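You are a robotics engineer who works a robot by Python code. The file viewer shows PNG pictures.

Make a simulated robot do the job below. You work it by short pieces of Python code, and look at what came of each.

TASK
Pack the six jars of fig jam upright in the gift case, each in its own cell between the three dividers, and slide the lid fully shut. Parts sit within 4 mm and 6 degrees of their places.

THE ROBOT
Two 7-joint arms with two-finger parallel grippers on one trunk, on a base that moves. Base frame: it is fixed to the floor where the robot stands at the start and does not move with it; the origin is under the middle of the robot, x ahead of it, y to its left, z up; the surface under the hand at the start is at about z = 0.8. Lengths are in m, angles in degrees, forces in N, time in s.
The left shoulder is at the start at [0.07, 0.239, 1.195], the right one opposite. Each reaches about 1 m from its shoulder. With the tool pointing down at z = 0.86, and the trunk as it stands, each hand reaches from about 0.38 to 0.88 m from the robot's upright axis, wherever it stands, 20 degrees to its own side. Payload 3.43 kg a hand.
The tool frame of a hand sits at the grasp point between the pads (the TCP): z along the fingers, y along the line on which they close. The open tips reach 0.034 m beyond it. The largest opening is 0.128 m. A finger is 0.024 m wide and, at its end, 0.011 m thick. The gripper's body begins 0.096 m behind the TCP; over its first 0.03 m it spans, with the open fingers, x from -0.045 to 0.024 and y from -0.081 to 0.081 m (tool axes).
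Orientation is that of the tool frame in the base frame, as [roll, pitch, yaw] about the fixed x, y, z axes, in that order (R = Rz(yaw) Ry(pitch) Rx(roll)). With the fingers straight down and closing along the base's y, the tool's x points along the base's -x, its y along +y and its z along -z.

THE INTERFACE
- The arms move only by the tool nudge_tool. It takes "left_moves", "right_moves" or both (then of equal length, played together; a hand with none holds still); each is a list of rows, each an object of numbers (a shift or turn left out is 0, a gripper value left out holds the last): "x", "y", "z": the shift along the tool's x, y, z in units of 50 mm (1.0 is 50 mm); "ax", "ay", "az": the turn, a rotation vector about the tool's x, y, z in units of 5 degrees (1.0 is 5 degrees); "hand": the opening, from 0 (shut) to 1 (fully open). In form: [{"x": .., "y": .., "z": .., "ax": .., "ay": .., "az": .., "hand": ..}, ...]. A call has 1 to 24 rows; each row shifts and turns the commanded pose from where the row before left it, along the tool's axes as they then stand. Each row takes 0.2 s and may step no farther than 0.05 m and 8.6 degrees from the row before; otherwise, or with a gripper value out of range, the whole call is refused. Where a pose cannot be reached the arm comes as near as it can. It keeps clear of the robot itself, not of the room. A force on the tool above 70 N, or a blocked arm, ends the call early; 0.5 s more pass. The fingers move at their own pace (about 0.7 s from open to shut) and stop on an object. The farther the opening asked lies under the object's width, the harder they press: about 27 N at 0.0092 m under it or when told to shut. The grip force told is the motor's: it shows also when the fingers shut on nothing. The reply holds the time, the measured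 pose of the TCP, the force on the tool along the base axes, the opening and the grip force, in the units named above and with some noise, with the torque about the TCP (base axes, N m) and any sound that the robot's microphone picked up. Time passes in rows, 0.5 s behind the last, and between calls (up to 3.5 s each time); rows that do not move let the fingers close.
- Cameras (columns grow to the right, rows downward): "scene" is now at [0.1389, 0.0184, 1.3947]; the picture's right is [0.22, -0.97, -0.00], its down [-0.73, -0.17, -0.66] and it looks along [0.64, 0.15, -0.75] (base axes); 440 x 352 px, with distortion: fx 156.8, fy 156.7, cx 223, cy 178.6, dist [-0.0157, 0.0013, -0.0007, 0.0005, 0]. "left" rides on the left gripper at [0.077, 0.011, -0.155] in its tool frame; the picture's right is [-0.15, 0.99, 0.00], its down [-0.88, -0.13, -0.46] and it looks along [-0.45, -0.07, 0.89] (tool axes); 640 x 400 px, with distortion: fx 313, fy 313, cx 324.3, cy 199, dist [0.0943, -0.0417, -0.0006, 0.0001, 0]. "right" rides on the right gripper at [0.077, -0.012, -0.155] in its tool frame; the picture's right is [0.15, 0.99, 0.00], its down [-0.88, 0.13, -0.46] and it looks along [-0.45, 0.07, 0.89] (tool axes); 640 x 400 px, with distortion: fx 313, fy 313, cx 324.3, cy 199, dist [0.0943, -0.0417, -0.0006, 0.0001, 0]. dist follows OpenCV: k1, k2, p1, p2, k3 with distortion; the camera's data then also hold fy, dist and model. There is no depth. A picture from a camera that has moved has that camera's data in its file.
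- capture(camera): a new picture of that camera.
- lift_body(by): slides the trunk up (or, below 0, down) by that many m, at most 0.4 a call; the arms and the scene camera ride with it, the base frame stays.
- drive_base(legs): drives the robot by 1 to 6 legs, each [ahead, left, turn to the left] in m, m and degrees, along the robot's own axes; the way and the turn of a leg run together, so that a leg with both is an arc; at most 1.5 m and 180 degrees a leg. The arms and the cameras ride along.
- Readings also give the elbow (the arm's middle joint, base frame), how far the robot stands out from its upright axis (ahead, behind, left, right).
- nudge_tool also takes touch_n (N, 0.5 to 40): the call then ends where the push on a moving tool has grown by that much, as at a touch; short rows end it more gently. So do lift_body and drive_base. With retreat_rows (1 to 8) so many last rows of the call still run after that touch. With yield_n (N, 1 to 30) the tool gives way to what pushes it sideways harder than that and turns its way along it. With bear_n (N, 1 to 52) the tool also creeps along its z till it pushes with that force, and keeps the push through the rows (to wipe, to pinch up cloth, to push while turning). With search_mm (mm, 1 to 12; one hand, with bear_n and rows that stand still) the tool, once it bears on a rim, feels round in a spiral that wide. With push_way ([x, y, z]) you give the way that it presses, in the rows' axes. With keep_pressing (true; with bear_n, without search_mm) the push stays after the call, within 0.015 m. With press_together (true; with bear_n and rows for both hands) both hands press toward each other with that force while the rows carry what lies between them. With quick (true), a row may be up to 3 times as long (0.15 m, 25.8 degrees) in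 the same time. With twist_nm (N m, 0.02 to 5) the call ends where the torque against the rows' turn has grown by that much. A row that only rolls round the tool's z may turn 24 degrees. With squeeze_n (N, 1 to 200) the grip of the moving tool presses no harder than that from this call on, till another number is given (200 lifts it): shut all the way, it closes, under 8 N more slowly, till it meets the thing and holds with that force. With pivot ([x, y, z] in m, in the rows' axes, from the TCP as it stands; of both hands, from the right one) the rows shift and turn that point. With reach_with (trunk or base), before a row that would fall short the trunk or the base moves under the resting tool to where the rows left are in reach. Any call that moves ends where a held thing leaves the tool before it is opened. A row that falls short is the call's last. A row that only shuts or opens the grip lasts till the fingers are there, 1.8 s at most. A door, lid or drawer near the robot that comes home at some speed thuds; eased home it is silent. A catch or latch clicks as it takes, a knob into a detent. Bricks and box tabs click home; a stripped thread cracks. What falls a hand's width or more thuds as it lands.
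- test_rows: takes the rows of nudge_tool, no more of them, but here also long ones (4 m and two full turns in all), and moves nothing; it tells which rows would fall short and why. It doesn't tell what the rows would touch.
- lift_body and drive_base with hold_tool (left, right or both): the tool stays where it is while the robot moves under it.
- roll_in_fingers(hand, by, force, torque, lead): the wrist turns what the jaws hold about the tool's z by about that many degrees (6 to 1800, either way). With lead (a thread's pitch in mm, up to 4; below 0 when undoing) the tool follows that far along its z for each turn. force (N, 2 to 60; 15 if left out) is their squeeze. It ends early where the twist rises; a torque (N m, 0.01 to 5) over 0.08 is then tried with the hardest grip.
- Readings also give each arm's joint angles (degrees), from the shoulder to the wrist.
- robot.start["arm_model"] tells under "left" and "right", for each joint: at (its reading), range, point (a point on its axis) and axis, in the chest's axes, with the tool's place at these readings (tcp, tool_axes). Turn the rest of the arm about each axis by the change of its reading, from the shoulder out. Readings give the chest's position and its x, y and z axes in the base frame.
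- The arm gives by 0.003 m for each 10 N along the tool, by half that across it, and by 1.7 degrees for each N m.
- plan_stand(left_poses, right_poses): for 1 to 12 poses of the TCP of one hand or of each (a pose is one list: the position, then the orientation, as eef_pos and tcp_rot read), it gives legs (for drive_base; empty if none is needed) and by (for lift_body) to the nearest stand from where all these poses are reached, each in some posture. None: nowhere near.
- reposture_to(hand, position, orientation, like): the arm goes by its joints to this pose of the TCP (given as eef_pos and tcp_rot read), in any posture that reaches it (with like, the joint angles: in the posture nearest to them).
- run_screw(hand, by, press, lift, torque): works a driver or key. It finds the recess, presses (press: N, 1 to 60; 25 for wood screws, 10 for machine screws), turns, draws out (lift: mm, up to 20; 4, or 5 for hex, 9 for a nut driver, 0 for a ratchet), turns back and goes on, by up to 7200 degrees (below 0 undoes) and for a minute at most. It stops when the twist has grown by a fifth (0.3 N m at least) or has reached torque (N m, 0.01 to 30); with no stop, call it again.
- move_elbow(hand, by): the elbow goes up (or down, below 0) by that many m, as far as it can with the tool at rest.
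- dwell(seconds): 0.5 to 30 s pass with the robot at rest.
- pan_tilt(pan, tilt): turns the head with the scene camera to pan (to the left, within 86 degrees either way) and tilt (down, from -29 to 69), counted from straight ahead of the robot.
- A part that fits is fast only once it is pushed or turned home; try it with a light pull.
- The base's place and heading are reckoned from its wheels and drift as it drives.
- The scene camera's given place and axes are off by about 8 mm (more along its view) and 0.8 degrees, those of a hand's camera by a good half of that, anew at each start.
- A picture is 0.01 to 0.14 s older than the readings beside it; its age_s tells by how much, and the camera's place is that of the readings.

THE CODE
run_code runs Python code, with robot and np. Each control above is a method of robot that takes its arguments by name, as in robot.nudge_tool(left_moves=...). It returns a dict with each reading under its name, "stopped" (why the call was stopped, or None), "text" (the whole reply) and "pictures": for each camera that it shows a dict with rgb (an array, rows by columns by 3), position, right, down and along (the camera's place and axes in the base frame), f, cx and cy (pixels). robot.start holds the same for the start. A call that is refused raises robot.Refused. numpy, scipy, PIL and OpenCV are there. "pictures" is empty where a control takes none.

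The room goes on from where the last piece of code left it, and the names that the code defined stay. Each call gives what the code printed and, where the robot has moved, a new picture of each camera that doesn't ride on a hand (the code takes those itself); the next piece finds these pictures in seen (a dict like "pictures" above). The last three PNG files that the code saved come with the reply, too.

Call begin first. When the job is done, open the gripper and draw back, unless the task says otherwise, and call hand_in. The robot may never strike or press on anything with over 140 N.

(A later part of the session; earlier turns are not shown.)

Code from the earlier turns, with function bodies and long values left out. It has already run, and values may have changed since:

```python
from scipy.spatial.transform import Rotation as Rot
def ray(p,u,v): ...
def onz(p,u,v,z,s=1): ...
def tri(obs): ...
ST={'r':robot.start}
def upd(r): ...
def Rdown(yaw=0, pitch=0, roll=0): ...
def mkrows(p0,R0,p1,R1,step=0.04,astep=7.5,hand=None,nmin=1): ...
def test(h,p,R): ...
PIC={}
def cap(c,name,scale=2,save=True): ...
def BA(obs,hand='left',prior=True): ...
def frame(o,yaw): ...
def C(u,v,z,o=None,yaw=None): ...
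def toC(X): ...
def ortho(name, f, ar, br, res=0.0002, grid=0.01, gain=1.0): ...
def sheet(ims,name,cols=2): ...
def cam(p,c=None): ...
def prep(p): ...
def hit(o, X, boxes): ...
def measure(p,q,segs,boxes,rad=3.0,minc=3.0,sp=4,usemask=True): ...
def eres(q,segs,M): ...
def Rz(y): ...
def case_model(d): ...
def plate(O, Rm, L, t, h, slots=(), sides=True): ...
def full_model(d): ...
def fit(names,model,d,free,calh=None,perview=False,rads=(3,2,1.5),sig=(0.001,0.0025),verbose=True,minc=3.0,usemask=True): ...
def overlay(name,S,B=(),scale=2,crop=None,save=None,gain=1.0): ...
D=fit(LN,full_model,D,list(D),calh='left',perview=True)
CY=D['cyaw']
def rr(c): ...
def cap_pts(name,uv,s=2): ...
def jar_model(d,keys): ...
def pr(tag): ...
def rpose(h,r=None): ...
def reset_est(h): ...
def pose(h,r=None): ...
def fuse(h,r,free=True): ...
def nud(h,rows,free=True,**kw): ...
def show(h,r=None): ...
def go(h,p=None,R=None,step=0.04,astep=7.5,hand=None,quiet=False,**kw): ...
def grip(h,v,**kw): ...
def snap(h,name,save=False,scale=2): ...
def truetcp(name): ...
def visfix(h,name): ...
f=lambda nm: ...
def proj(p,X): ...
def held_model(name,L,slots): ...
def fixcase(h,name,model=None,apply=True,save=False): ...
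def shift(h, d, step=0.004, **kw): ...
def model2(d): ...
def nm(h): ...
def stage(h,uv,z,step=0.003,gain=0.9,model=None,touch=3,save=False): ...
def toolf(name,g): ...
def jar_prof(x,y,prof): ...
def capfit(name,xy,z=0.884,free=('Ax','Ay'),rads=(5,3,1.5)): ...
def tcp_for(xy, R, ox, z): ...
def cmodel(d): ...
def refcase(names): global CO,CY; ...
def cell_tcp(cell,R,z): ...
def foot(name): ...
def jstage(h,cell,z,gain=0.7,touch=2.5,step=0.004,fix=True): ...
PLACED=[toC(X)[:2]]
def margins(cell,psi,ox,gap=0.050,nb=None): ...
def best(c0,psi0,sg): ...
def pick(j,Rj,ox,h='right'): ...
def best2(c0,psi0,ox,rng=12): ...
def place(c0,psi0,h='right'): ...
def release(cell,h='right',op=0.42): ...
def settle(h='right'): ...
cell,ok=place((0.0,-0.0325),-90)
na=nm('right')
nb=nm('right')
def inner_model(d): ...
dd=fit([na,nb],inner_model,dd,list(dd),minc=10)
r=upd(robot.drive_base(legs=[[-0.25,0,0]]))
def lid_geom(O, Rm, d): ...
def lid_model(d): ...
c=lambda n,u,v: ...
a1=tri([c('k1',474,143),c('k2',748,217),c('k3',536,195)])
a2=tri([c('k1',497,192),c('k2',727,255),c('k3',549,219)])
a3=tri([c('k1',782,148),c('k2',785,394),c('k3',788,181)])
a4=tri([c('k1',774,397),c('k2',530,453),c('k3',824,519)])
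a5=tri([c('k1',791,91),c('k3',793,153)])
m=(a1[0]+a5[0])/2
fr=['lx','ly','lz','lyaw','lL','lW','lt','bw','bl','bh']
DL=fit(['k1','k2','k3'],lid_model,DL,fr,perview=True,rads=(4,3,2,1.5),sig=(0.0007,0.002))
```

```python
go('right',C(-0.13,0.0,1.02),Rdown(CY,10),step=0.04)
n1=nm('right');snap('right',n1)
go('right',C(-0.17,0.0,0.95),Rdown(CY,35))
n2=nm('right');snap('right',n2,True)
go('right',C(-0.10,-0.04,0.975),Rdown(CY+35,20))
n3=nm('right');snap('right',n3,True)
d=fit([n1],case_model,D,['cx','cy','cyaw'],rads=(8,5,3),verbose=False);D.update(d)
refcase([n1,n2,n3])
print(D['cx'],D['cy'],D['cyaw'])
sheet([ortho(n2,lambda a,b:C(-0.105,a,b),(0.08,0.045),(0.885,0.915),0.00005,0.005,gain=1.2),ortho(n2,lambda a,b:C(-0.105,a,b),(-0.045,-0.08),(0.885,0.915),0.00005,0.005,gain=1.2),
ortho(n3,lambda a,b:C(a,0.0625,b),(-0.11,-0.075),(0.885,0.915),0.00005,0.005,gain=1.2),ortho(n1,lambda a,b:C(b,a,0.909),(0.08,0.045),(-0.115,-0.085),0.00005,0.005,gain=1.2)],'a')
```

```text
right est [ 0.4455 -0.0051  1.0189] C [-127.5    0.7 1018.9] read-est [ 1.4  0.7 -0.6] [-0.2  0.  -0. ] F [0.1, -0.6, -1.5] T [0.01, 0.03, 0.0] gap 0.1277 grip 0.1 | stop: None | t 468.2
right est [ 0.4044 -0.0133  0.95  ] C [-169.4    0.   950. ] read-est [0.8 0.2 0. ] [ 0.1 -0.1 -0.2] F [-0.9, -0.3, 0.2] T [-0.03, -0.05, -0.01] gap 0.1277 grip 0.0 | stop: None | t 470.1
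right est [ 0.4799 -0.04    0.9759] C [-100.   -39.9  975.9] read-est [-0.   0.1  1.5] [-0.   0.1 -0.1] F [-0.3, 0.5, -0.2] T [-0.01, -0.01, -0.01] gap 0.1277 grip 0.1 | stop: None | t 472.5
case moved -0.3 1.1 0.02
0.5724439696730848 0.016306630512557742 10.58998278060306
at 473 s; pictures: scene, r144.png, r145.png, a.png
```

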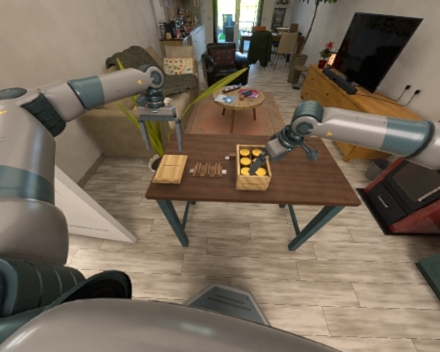

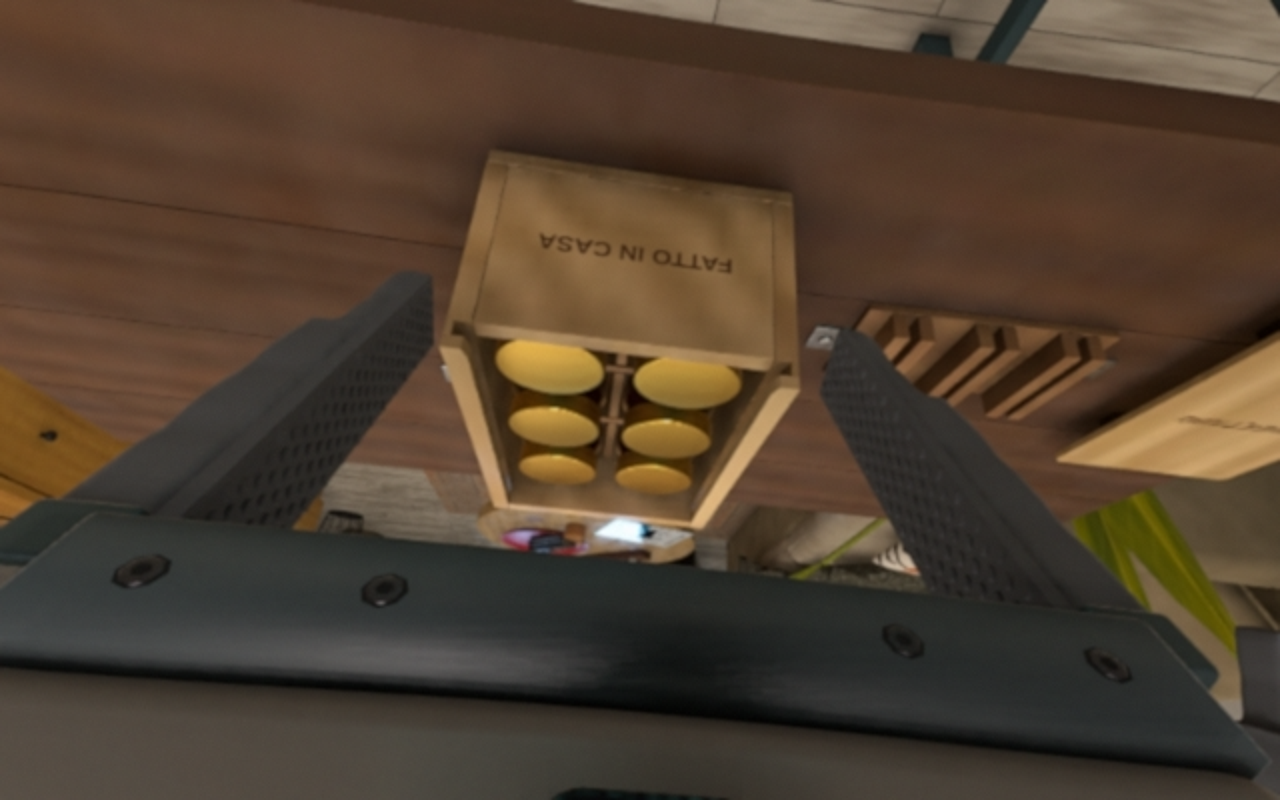

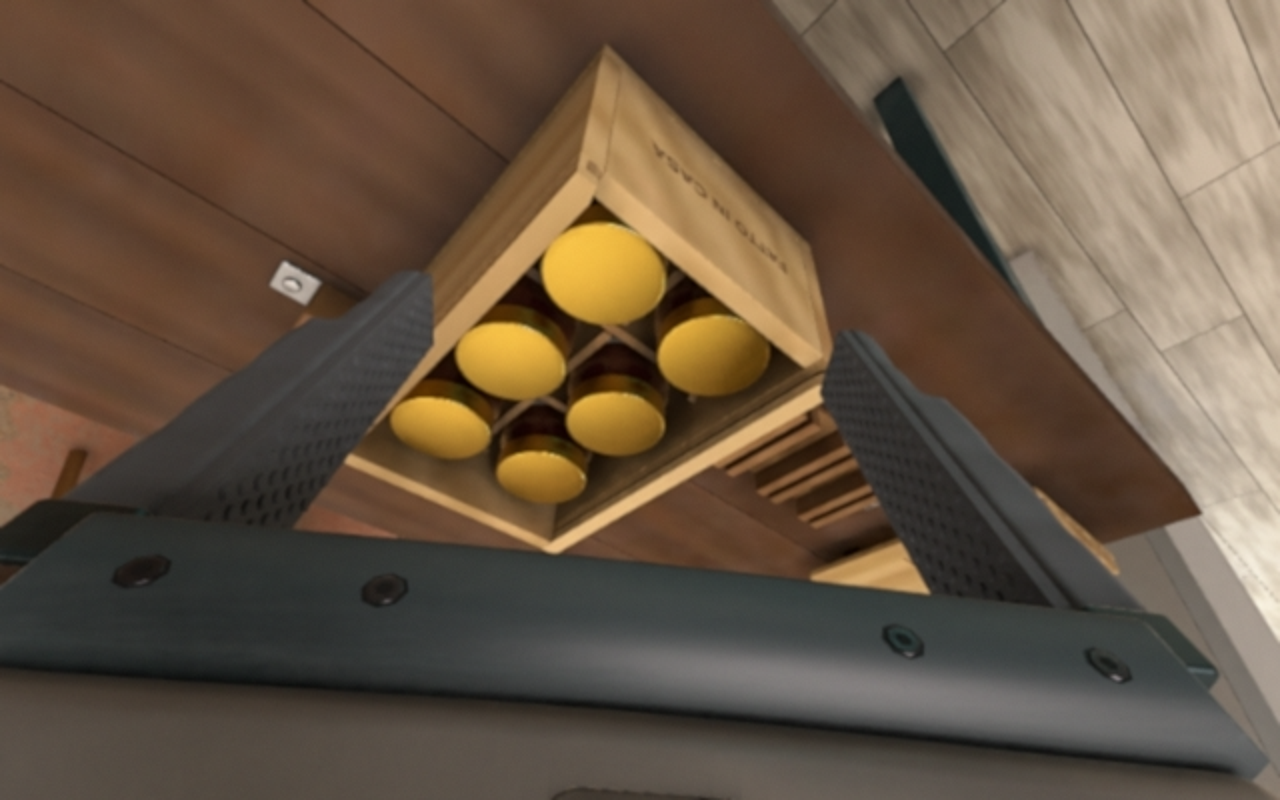

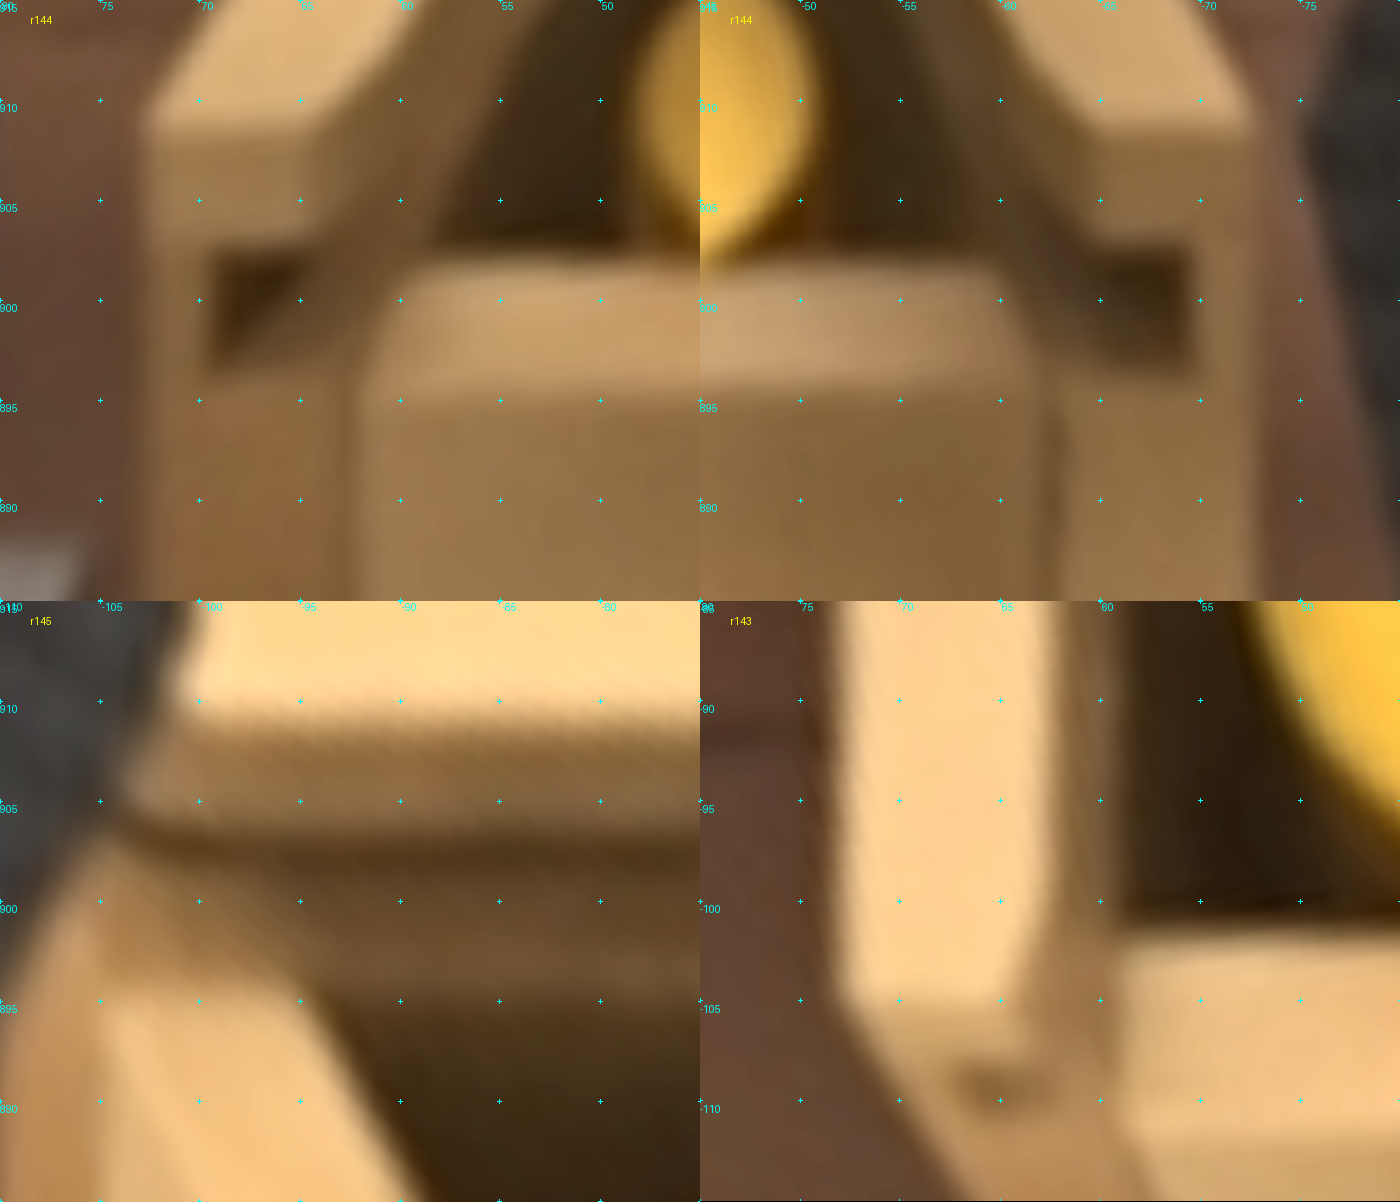

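```python
go('right',C(-0.10,-0.22,1.02),Rdown(CY+35,20),quiet=True)
DL.update(lt=0.005,bl=0.121,bw=0.014,bh=0.0139,lW=0.1332,lL=0.1995)
def lidpt(a,b,z): 
    p=np.array([DL['lx'],DL['ly'],0])+Rz(DL['lyaw'])@np.array([a,b,0]);p[2]=z;return p
Rl=Rdown(DL['lyaw']+90)
go('left',lidpt(0.007,0,0.97),Rl,hand=0.28)
go('left',lidpt(0.007,0,0.90),Rl)
n=nm('left');snap('left',n);_=fit([n],lid_model,DL,[],perview=True,sig=(0.001,0.0015))
def inlid(t): return Rz(-DL['lyaw'])@(t-np.array([DL['lx'],DL['ly'],DL['lz']]))
t,R=truetcp(n);print(inlid(t)*1e3,(R*Rl.inv()).as_rotvec(degrees=True));visfix('left',n)
go('left',lidpt(0.007,0,0.866),pose('left')[1],step=0.005,touch_n=2)
n=nm('left');snap('left',n);_=fit([n],lid_model,DL,[],perview=True,sig=(0.001,0.0015))
t,R=truetcp(n);print(inlid(t)*1e3,(R*Rl.inv()).as_rotvec(degrees=True))
overlay(n,*lid_model(DL),save='a')
```

```text
left est [0.408  0.401  0.9701] C [-91.  408.4 970.1] read-est [-0.3  0.1  0. ] [-0.2  0.1  0.1] F [-0.5, 1.1, -0.4] T [0.04, -0.01, -0.02] gap 0.0362 grip 0.0 | stop: None | t 478.3
left est [0.4084 0.4006 0.9004] C [-90.6 407.9 900.4] read-est [ 0.2 -0.6  0.6] [ 0.2 -0.1  0. ] F [0.0, 0.1, 0.4] T [0.02, 0.0, 0.01] gap 0.0362 grip 0.1 | stop: None | t 480.1
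l146 335 med err 0.27 [ 0.65 -1.57  1.19 -0.03  0.15  0.03]
{}
[ 6.9551 -2.0037 74.9797] [0.0426 0.1021 0.0399]
visfix [ 0.22 -1.64  1.15] [-0.03  0.15  0.03]
left est [0.4084 0.4011 0.8659] C [-90.5 408.4 865.9] read-est [ 1.7  2.3 -1.6] [ 0.2 -0.3  0. ] F [0.4, 0.2, 0.3] T [-0.01, 0.01, 0.01] gap 0.0362 grip 0.1 | stop: None | t 482.7
l147 353 med err 0.25 [ 1.61  0.29 -0.01  0.01  0.08  0.05]
{}
[ 8.5424  0.2131 39.3386] [0.0484 0.1785 0.0935]
at 483 s; pictures: scene, a.png
```

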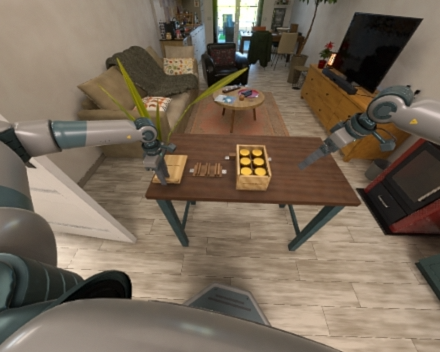

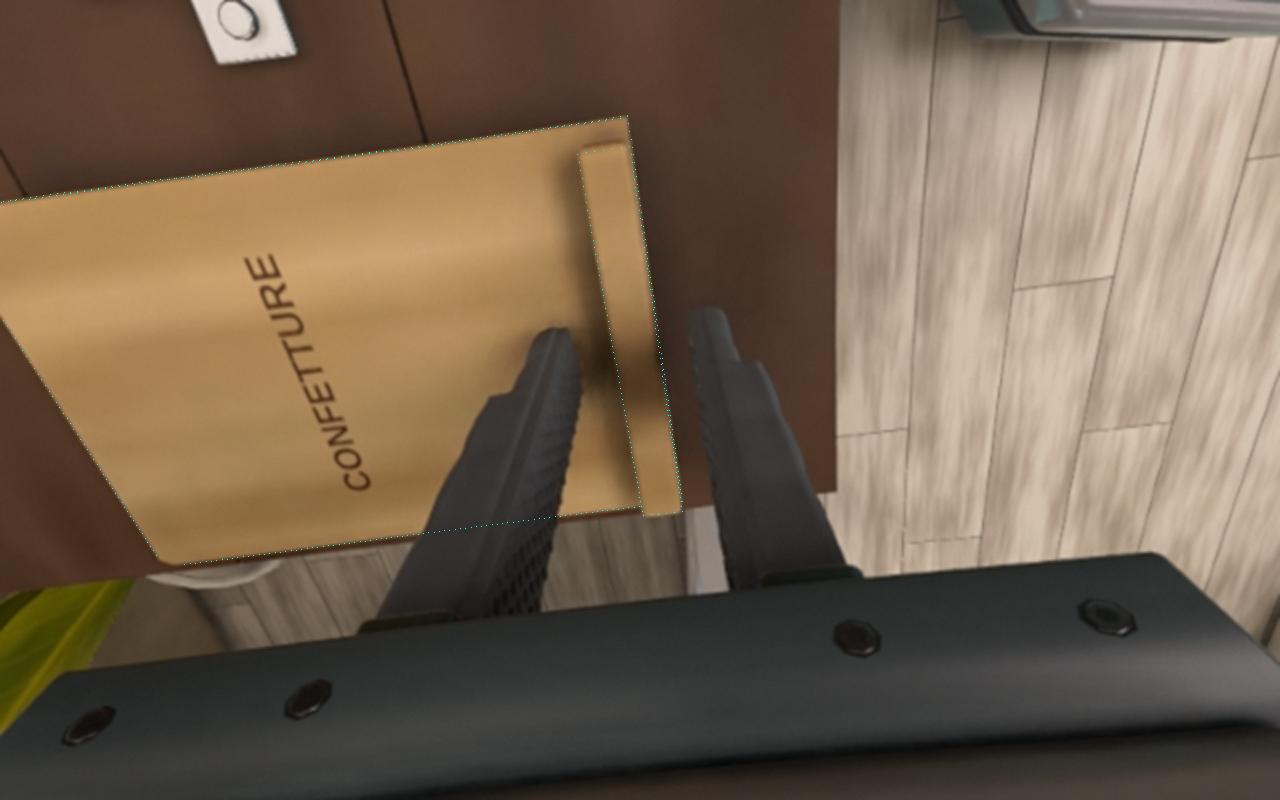

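```python
DL=fit(['k1','k2','k3','l146','l147'],lid_model,DL,['lx','ly','lz','lyaw','lL','lW','lt','bw','bl','bh','b0'],perview=True,rads=(2,1.5,1.5),sig=(0.0007,0.002))
visfix('left','l147');print(inlid(pose('left')[0])*1e3)
bc=DL['b0']+DL['bw']/2
go('left',lidpt(bc,0,DL['lz']+0.0348),pose('left')[1],step=0.001,touch_n=2)
grip('left',0.16)
n=nm('left');snap('left',n);_=fit([n],lid_model,DL,[],perview=True,sig=(0.001,0.0015));t,R=truetcp(n);print(inlid(t)*1e3)
grip('left',0.0)
def held_lid(name,HL,free=('a','b','c','lR','lP','lyaw'),rads=(4,2,1.5),t=None):
    t,R=truetcp(name)
    def m(d):
        Rm=(R*Rdown(90).inv()*Rot.from_euler('xyz',[d['lR'],d['lP'],d['lyaw']],degrees=True)).as_matrix()
        return lid_geom(t+(R*Rdown(90).inv()).apply([d['a'],d['b'],d['c']]),Rm,DL)
    d=fit([name],m,HL,list(free),rads=rads);return d,m
HL=dict(a=-bc,b=0.,c=-0.0348,lR=0.,lP=0.,lyaw=0.)
n=nm('left');snap('left',n);HL,m=held_lid(n,HL)
shift('left',[0,0,0.02],step=0.002)
n=nm('left');snap('left',n);HL,m=held_lid(n,HL,rads=(8,4,2,1.5));show('left')
overlay(n,*m(HL),save='a')
```

```text
k1 170 med err 0.06 [-0.07  0.39 -0.01  0.1   0.06  0.01]
k2 182 med err 0.07 [ 0.13  0.4  -0.8  -0.14  0.13 -0.02]
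k3 171 med err 0.12 [-0.36 -0.3   0.47 -0.04 -0.06  0.01]
l146 338 med err 0.13 [-0.31 -1.23  0.97 -0.04  0.04  0.01]
l147 355 med err 0.16 [ 0.61  0.74 -0.62 -0.01 -0.09 -0.01]
{'lx': 0.4013, 'ly': 0.3999, 'lz': 0.8261, 'lyaw': 10.732, 'lL': 0.1996, 'lW': 0.133, 'lt': 0.0044, 'bw': 0.0141, 'bl': 0.1222, 'bh': 0.0151, 'b0': -0.0007}
visfix [ 0.85  0.71 -0.63] [-0.01 -0.09 -0.01]
[ 8.2071  0.3772 39.0899]
left est [0.4076 0.4011 0.8609] C [-91.4 408.5 860.9] read-est [-0.1 -0.6 -0.1] [ 0.2 -0.2  0. ] F [0.2, 0.1, 0.4] T [-0.03, -0.04, 0.0] gap 0.0362 grip 0.0 | stop: None | t 484.6
left est [0.4076 0.4011 0.8609] C [-91.4 408.5 860.9] read-est [-0.1 -0.4 -0.3] [ 0.2 -0.2  0. ] F [-0.8, -0.4, 0.8] T [0.02, 0.01, 0.0] gap 0.02 grip 0.1 | stop: None | t 485.2
l148 308 med err 0.21 [-0.39 -0.32 -0.47  0.    0.04  0.04]
{}
[ 5.7909 -0.2462 34.3258]
left est [0.4076 0.4011 0.8609] C [-91.4 408.5 860.9] read-est [-0.2 -0.3 -0.3] [0.2 0.  0.1] F [0.5, -1.4, 0.9] T [0.02, 0.05, 0.01] gap 0.0135 grip 27.3 | stop: None | t 486.3
l149 288 med err 0.18 
{'a': -0.0068, 'b': 0.0003, 'c': -0.0345, 'lR': -0.007, 'lP': -0.2686, 'lyaw': -0.0859}
left est [0.4076 0.4011 0.8809] C [-91.3 408.5 880.9] read-est [ 0.8  0.1 -0.9] [0.1 0.  0.1] F [0.9, 0.0, -1.7] T [-0.02, 0.07, 0.0] gap 0.0135 grip 27.1 | stop: None | t 489.4
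l150 281 med err 0.20 
{'a': -0.0069, 'b': 0.0002, 'c': -0.0348, 'lR': 0.0639, 'lP': -0.3267, 'lyaw': -0.0402}
left est [0.4076 0.4011 0.8809] C [-91.3 408.5 880.9] read-est [ 0.9 -0.1 -0.8] [0.1 0.  0.1] F [0.5, 0.3, -0.8] T [0.0, 0.06, -0.01] gap 0.0135 grip 26.9 | stop: None | t 489.9
at 490 s; pictures: scene, a.png
```

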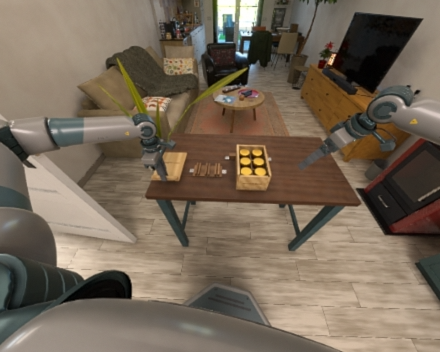

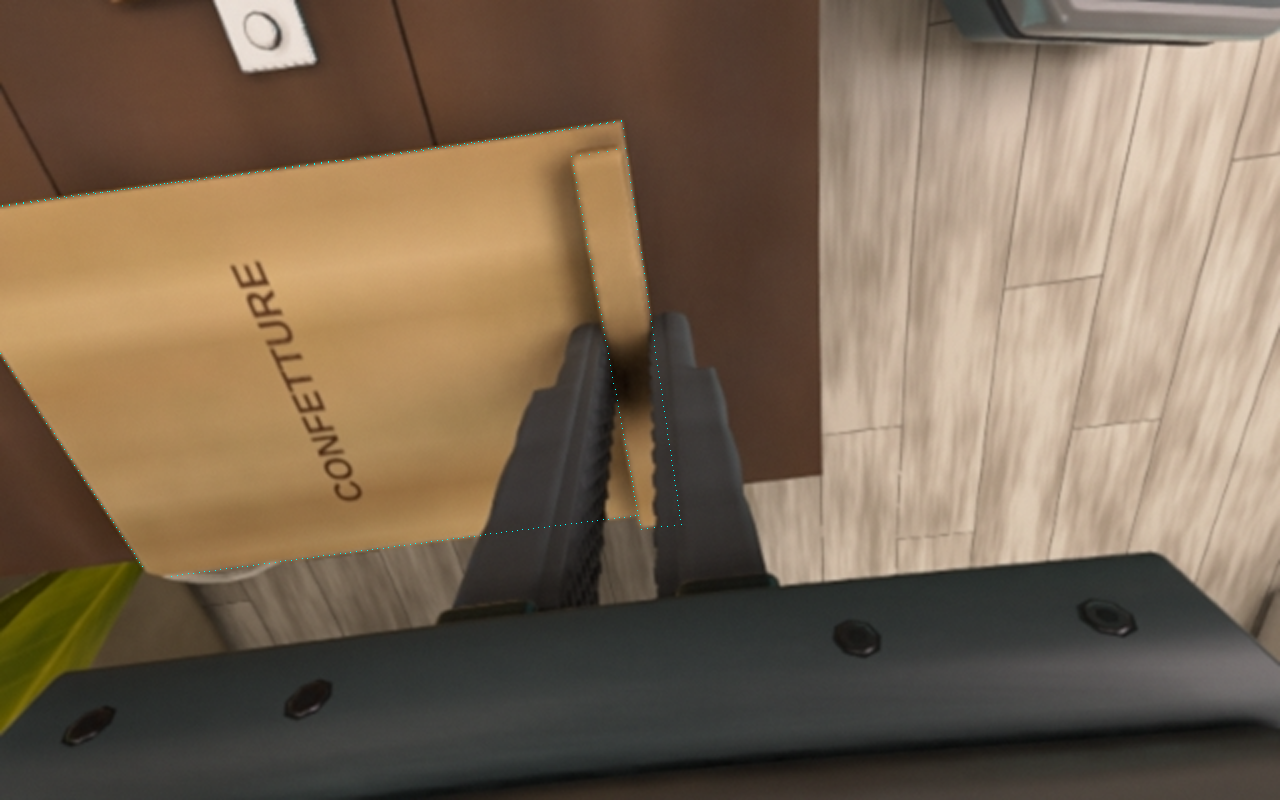

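```python
shift('left',[0,0,0.10],step=0.02)
Rl=Rdown(CY+90)
print(test('left',C(-0.313,0,0.98),Rl),test('left',C(-0.313,0,0.936),Rl))
go('left',C(-0.32,0.22,0.98),Rl,step=0.025)
go('left',C(-0.313,0,0.98),Rl,step=0.025)
print([l for l in ST['r']['text'].split('\n') if 'joint' in l or 'elbow' in l])
go('left',C(-0.313,0,0.937),Rl,step=0.01,touch_n=3)
go('right',C(-0.12,-0.125,0.965),Rdown(CY+45,18))
print([l for l in ST['r']['text'].split('\n') if 'joint' in l or 'elbow' in l])
nr=nm('right');snap('right',nr,True)
nl=nm('left');cap('left',nl)
cap('scene','s',3)
```

```text
left est [0.4078 0.4011 0.9808] C [-91.1 408.5 980.8] read-est [ 0.9  0.4 -0.2] [0.  0.1 0.1] F [-0.6, -0.3, -1.6] T [-0.05, 0.06, 0.04] gap 0.0135 grip 27.1 | stop: None | t 491.3
every row is in reach every row is in reach
  !! estimate off left [24.8 27.9 -2.6] [0.16 0.23 0.01]
left est [0.2423 0.2017 0.9774] C [-290.4  242.9  977.4] read-est [0. 0. 0.] [0. 0. 0.] F [1.2, -0.2, -1.6] T [0.03, 0.06, -0.02] gap 0.0135 grip 26.8 | stop: None | t 494.2
   >> left hand out of reach, approached as far as the arm can: row 11 (row 11: joint 4 at its end (1 is at the shoulder); short by 0.012 m and 0.0 degrees)
left est [ 0.2637 -0.0434  0.981 ] C [-314.4   -2.   981. ] read-est [-0.8 -1.7  0.7] [ 0.1 -0.  -0.1] F [0.6, 0.6, -1.0] T [-0.03, 0.05, -0.02] gap 0.0135 grip 26.5 | stop: None | t 497.6
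['left_joint angles: [99.7, 9.6, -95.4, 122.8, -84.2, 81.9, 32.8]', 'left_elbow: [0.3556, 0.277, 1.2649]', 'right_joint angles: [94.4, 48.4, -88.6, 105.1, -90.1, 74.0, -168.1]', 'right_elbow: [0.2397, -0.5392, 1.2178]', "left joints allow a turn about the tool's z of: [200.0, -140.0]"]
left est [ 0.265  -0.0411  0.937 ] C [-312.8    0.   937. ] read-est [0.3 0.1 0.1] [ 0.1 -0.1 -0.2] F [0.2, 0.5, -0.6] T [0.01, 0.06, 0.01] gap 0.0135 grip 27.0 | stop: None | t 499.9
right est [ 0.4774 -0.1279  0.9651] C [-119.9 -124.3  965.1] read-est [-0.1  1.5  0.3] [0.2 0.  0.1] F [0.1, 0.2, 0.3] T [-0.01, -0.02, -0.03] gap 0.1277 grip 0.1 | stop: None | t 501.7
['left_joint angles: [95.6, 9.8, -99.2, 122.8, -90.1, 80.3, 33.1]', 'left_elbow: [0.3583, 0.278, 1.2342]', 'right_joint angles: [89.8, 39.8, -90.2, 109.2, -94.8, 72.0, -165.5]', 'right_elbow: [0.2812, -0.4911, 1.1929]', "right joints allow a turn about the tool's z of: [340.0, 0.0]"]
at 502 s; pictures: scene, r151.png, l152.png, s.png
```

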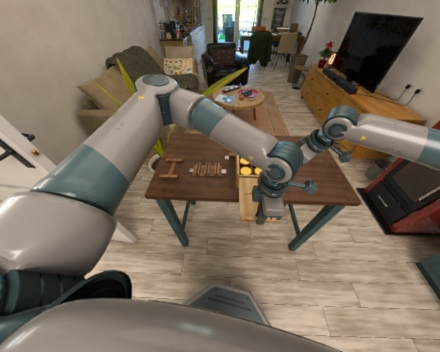

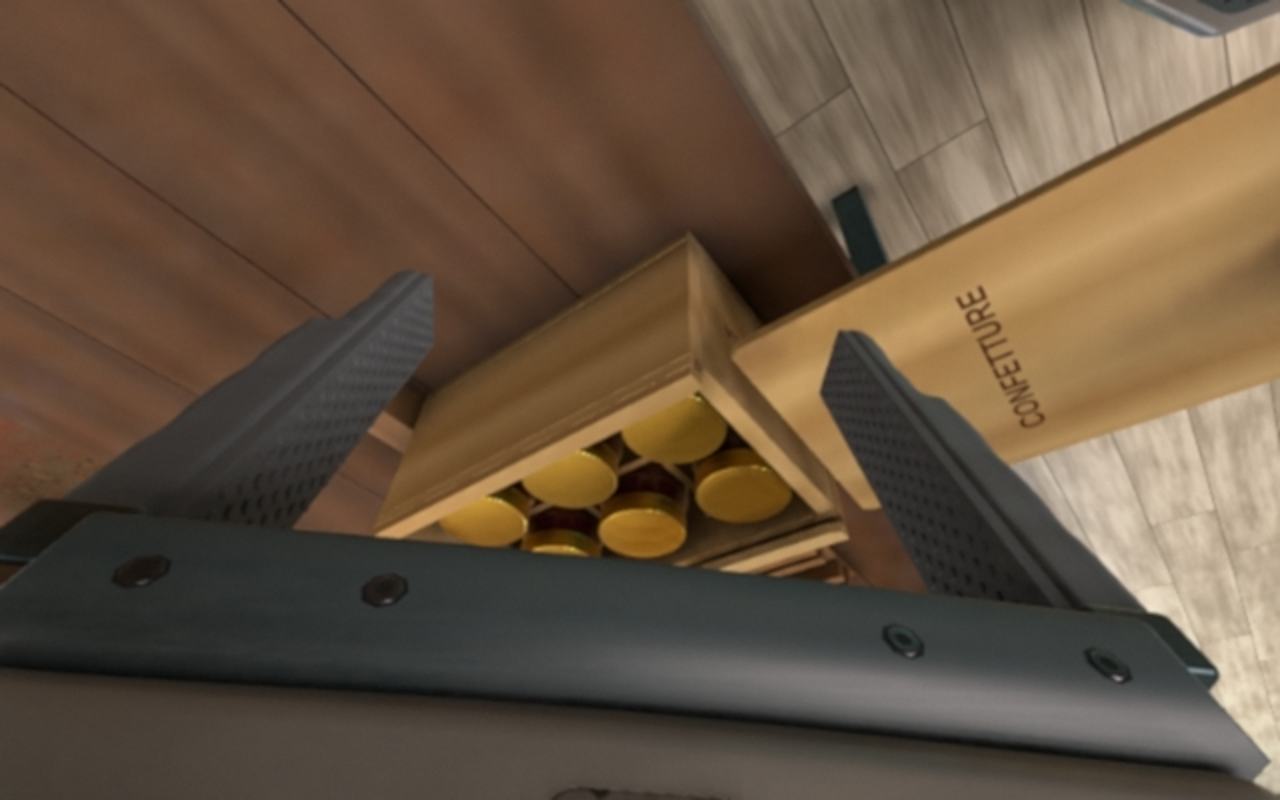

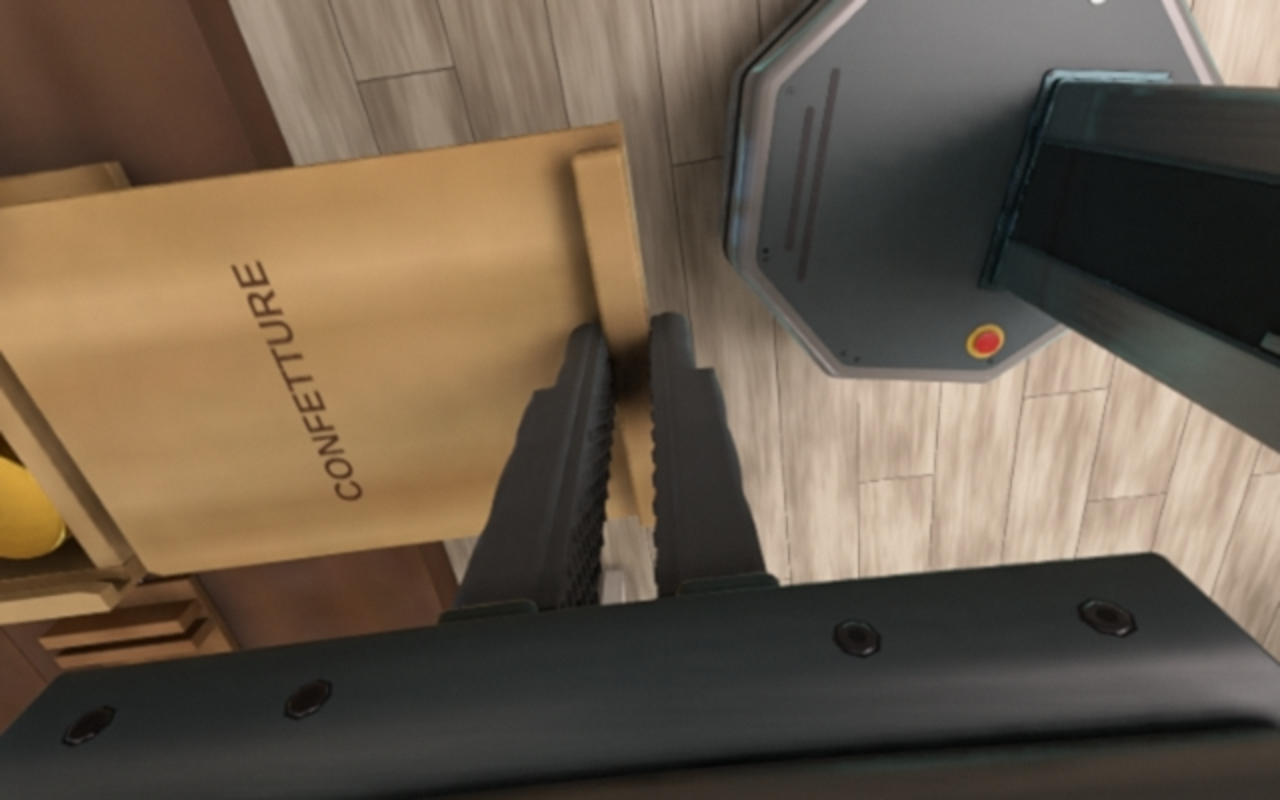

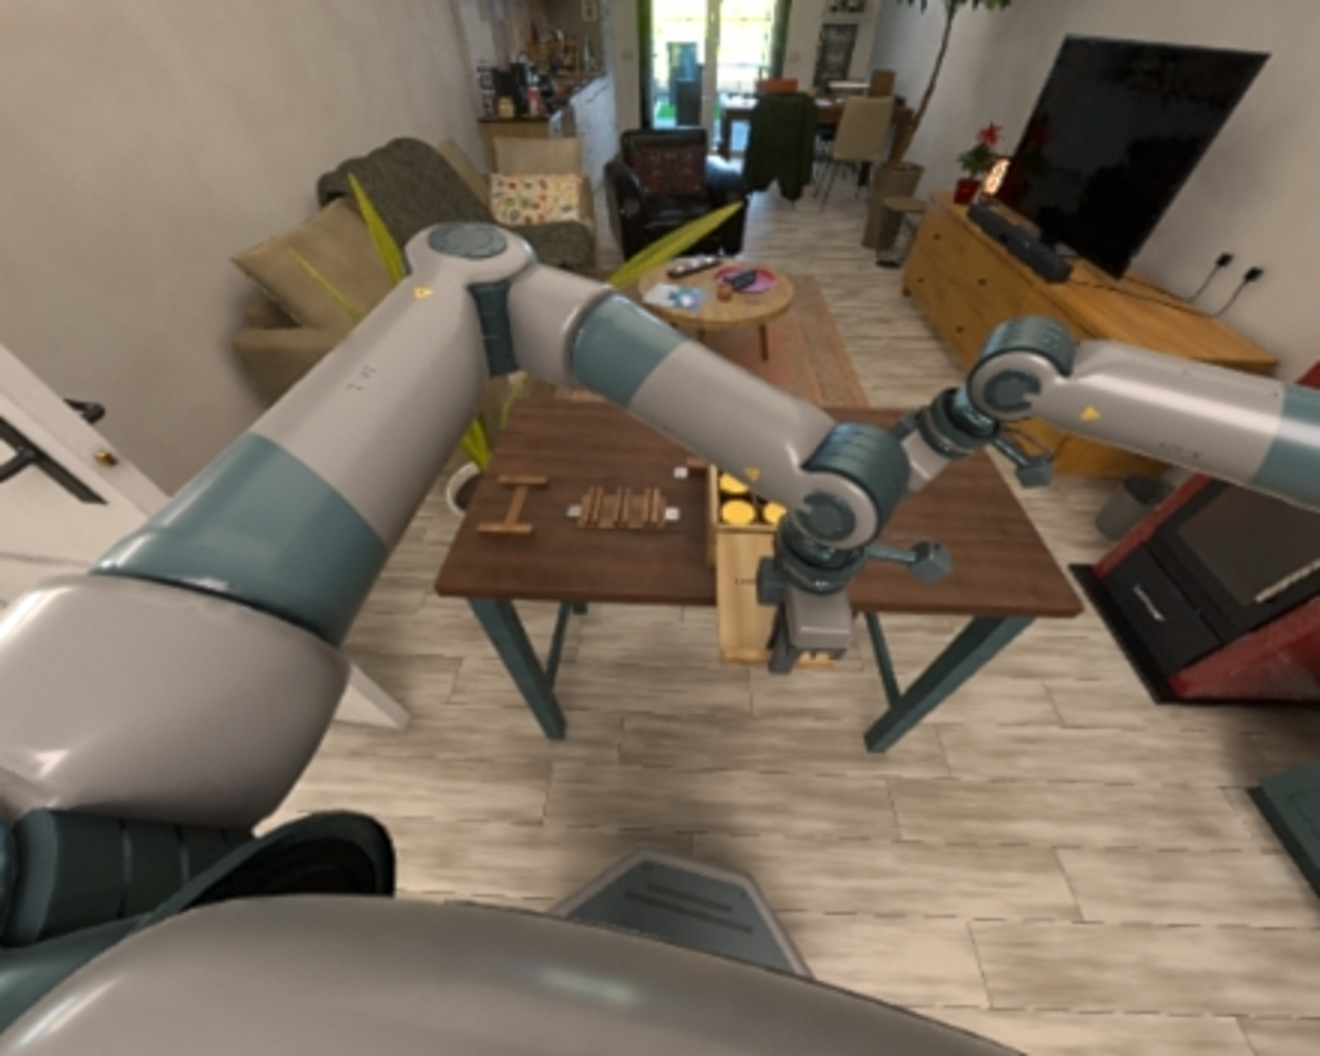

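```python
def both_model(d):
    S,B=case_model(D)
    O=C(d['u'],d['v'],d['z']);Rm=Rz(CY)@Rot.from_euler('xyz',[d['lR'],d['lP'],d['lyaw']],degrees=True).as_matrix()
    O=O-Rm@np.array([DL['lL'],0,0])   # u,v,z = middle of the leading top edge
    s,b=lid_geom(O,Rm,DL)
    for sg in(1,-1):
        S.append((C(-0.095,sg*0.0625,0.9028),C(0.095,sg*0.0625,0.9028)))
    B=[b_ for b_ in B]
    return S+s,B+b
def guess_lid():
    t,R=pose('left');Rr=R*Rdown(90).inv();Rm=Rr*Rot.from_euler('xyz',[HL['lR'],HL['lP'],HL['lyaw']],degrees=True)
    X=toC(t+Rr.apply([HL['a'],HL['b'],HL['c']])+Rm.apply([DL['lL'],0,0]));e=(Rot.from_euler('z',-CY,degrees=True)*Rm).as_euler('xyz',degrees=True)
    return dict(u=X[0],v=X[1],z=X[2],lR=e[0],lP=e[1],lyaw=e[2])
G=guess_lid();print(G)
G2=fit([nr,nl],both_model,G,list(G),perview=True,rads=(4,3,2,1.5),sig=(0.0015,0.003))
sheet([overlay(nr,*both_model(G2),scale=5,crop=(320,130,480,310)),overlay(nl,*both_model(G2),scale=5,crop=(0,150,160,330))],'a')
```

```text
{'u': np.float64(-0.12006660344958282), 'v': np.float64(0.0001375123447910094), 'z': np.float64(0.9033626966461022), 'lR': np.float64(0.06394261409647085), 'lP': np.float64(-0.32667178485940707), 'lyaw': np.float64(-0.04015510465518462)}
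r151 393 med err 0.06 [-0.86  0.85 -0.95  0.08 -0.01 -0.04]
l152 357 med err 0.16 [ 0.73 -0.85 -1.47  0.09 -0.   -0.11]
{'u': -0.1192, 'v': -0.0009, 'z': 0.9015, 'lR': -0.1153, 'lP': -0.1344, 'lyaw': -0.333}
at 502 s; pictures: a.png
```

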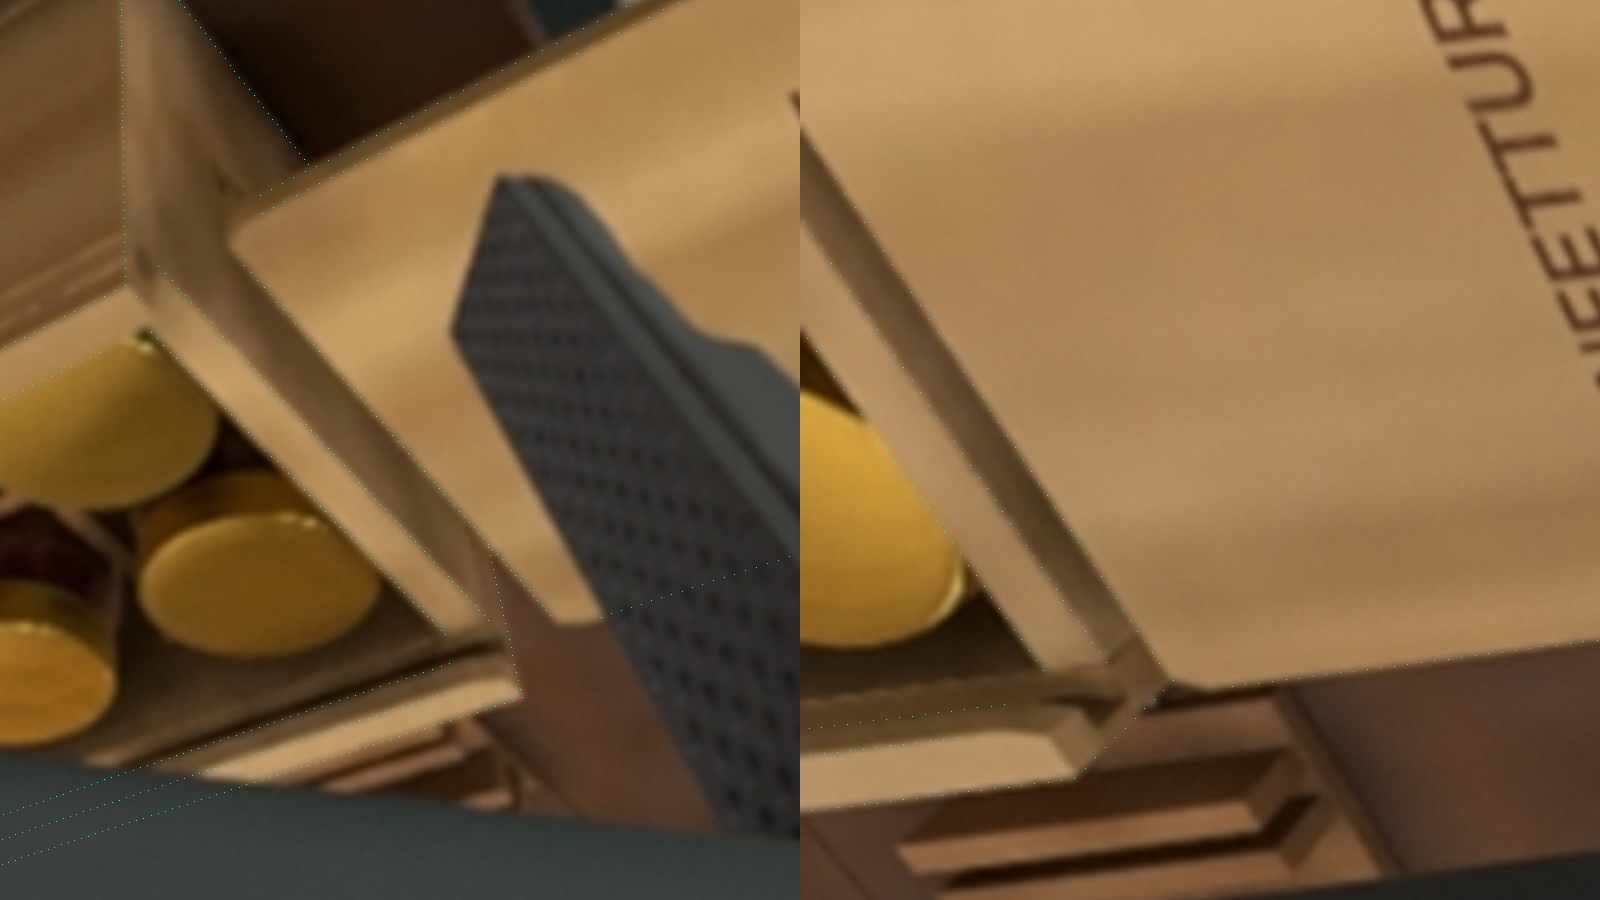

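```python
def lidmeasure(G0,save=True,rads=(4,3,2,1.5)):
    nr=nm('right');snap('right',nr,False);nl=nm('left');cap('left',nl,save=False)
    for n_,pv in((nr,LAST.get('r')),(nl,LAST.get('l'))):
        if pv is not None: PIC[n_]['dp']=pv.copy()
    G=fit([nr,nl],both_model,G0,list(G0),perview=True,rads=rads,sig=(0.0015,0.003))
    LAST['r']=PIC[nr]['dp'];LAST['l']=PIC[nl]['dp'];LAST['n']=(nr,nl)
    if save: sheet([overlay(nr,*both_model(G),scale=5,crop=(320,130,480,310)),overlay(nl,*both_model(G),scale=5,crop=(0,150,160,330))],'a')
    print('F',ST['r']['left_contact_force'],'T',ST['r']['left_ft_torque'])
    return G
LAST={'r':PIC[nr]['dp'],'l':PIC[nl]['dp']}
p,R=pose('left')
go('left',p+Rz(CY)@np.array([0.005,-0.0002,0.0003]),Rot.from_euler('z',0.3,degrees=True)*R,step=0.002,touch_n=2)
G2.update(u=G2['u']+0.005,v=0,lyaw=0,z=0.9018)
G2=lidmeasure(G2)
shift('left',[-0.108-G2['u'],-G2['v']*0.7,(0.902-G2['z'])*0.7],step=0.002,touch_n=2)
G2.update(u=-0.108)
G2=lidmeasure(G2)
```

```text
left est [ 0.27   -0.0403  0.9372] C [-307.7   -0.   937.2] read-est [ 0.2  0.4 -0.4] [ 0.1  0.  -0.1] F [0.0, -0.3, 0.1] T [0.01, 0.09, 0.01] gap 0.0135 grip 26.8 | stop: None | t 503.2
r153 396 med err 0.07 [-1.11  0.95 -1.17  0.09 -0.04 -0.07]
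l154 361 med err 0.14 [ 0.26 -0.41 -1.08  0.04  0.06  0.03]
{'u': -0.1149, 'v': 0.0009, 'z': 0.9016, 'lR': -0.0214, 'lP': -0.0536, 'lyaw': 0.0908}
F [-1.4, -0.4, -1.1] T [0.0, 0.04, 0.0]
left est [ 0.2767 -0.0399  0.9376] C [-301.    -0.9  937.6] read-est [-0.5 -1.1  0.4] [ 0.1  0.  -0.1] F [0.2, -0.7, 0.0] T [-0.07, 0.07, 0.01] gap 0.0135 grip 27.3 | stop: None | t 504.9
r155 393 med err 0.08 [-0.53  0.91 -1.08  0.09  0.02 -0.02]
l156 322 med err 0.18 [-0.1   0.03 -0.77 -0.01  0.03 -0.01]
{'u': -0.1084, 'v': 0.0003, 'z': 0.9019, 'lR': 0.0641, 'lP': 0.0235, 'lyaw': 0.133}
F [-0.4, -0.3, -0.4] T [0.01, 0.05, -0.01]
at 505 s; pictures: scene, a.png
```

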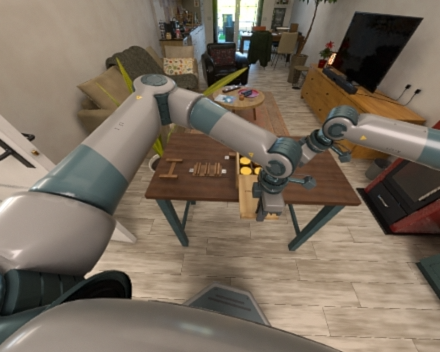

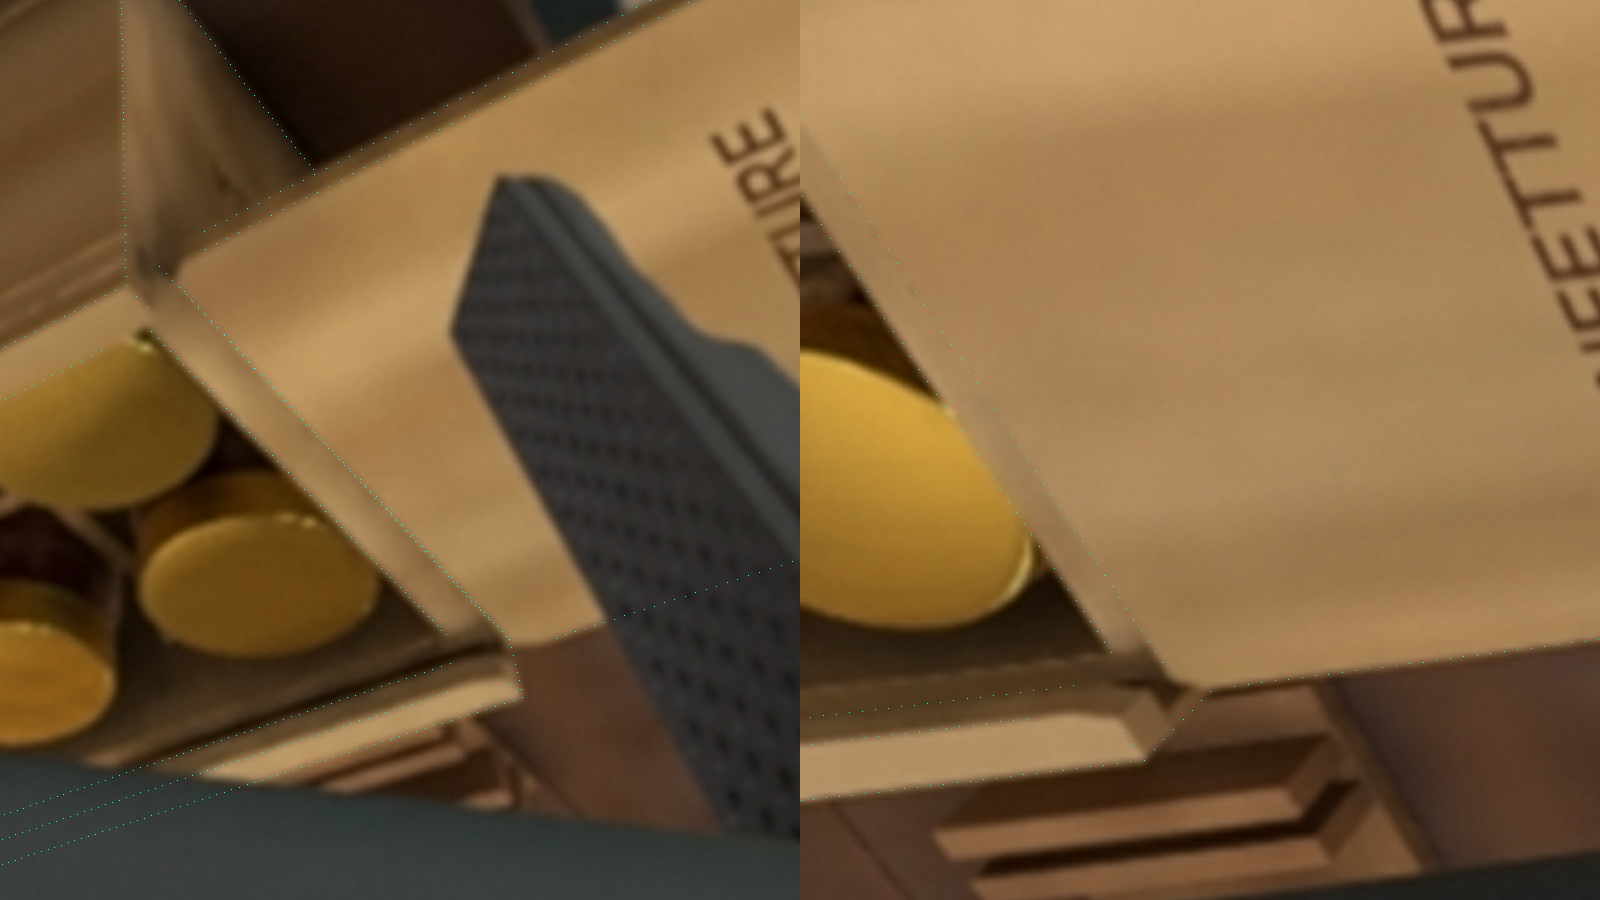

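```python
r=shift('left',[0.02,0,0],step=0.001,touch_n=3)
if not r['stopped']: G2.update(u=G2['u']+0.02)
else: G2.update(u=toC(pose('left')[0])[0]+0.1926)
G2=lidmeasure(G2)
```

```text
left est [ 0.2961 -0.0361  0.9376] C [-281.2   -0.8  937.6] read-est [-1.   0.5  0.1] [ 0.1  0.  -0.1] F [-0.8, 0.2, -0.7] T [-0.01, 0.09, -0.01] gap 0.0135 grip 27.0 | stop: None | t 509.8
r157 351 med err 0.06 [-1.01  0.81 -0.75  0.06 -0.02 -0.03]
l158 297 med err 0.17 [-0.05 -0.09 -0.75  0.06  0.06  0.02]
{'u': -0.0887, 'v': 0.0005, 'z': 0.9021, 'lR': 0.037, 'lP': 0.0235, 'lyaw': 0.1005}
F [-0.7, 0.5, -0.4] T [0.0, 0.07, 0.03]
at 510 s; pictures: scene, a.png
```

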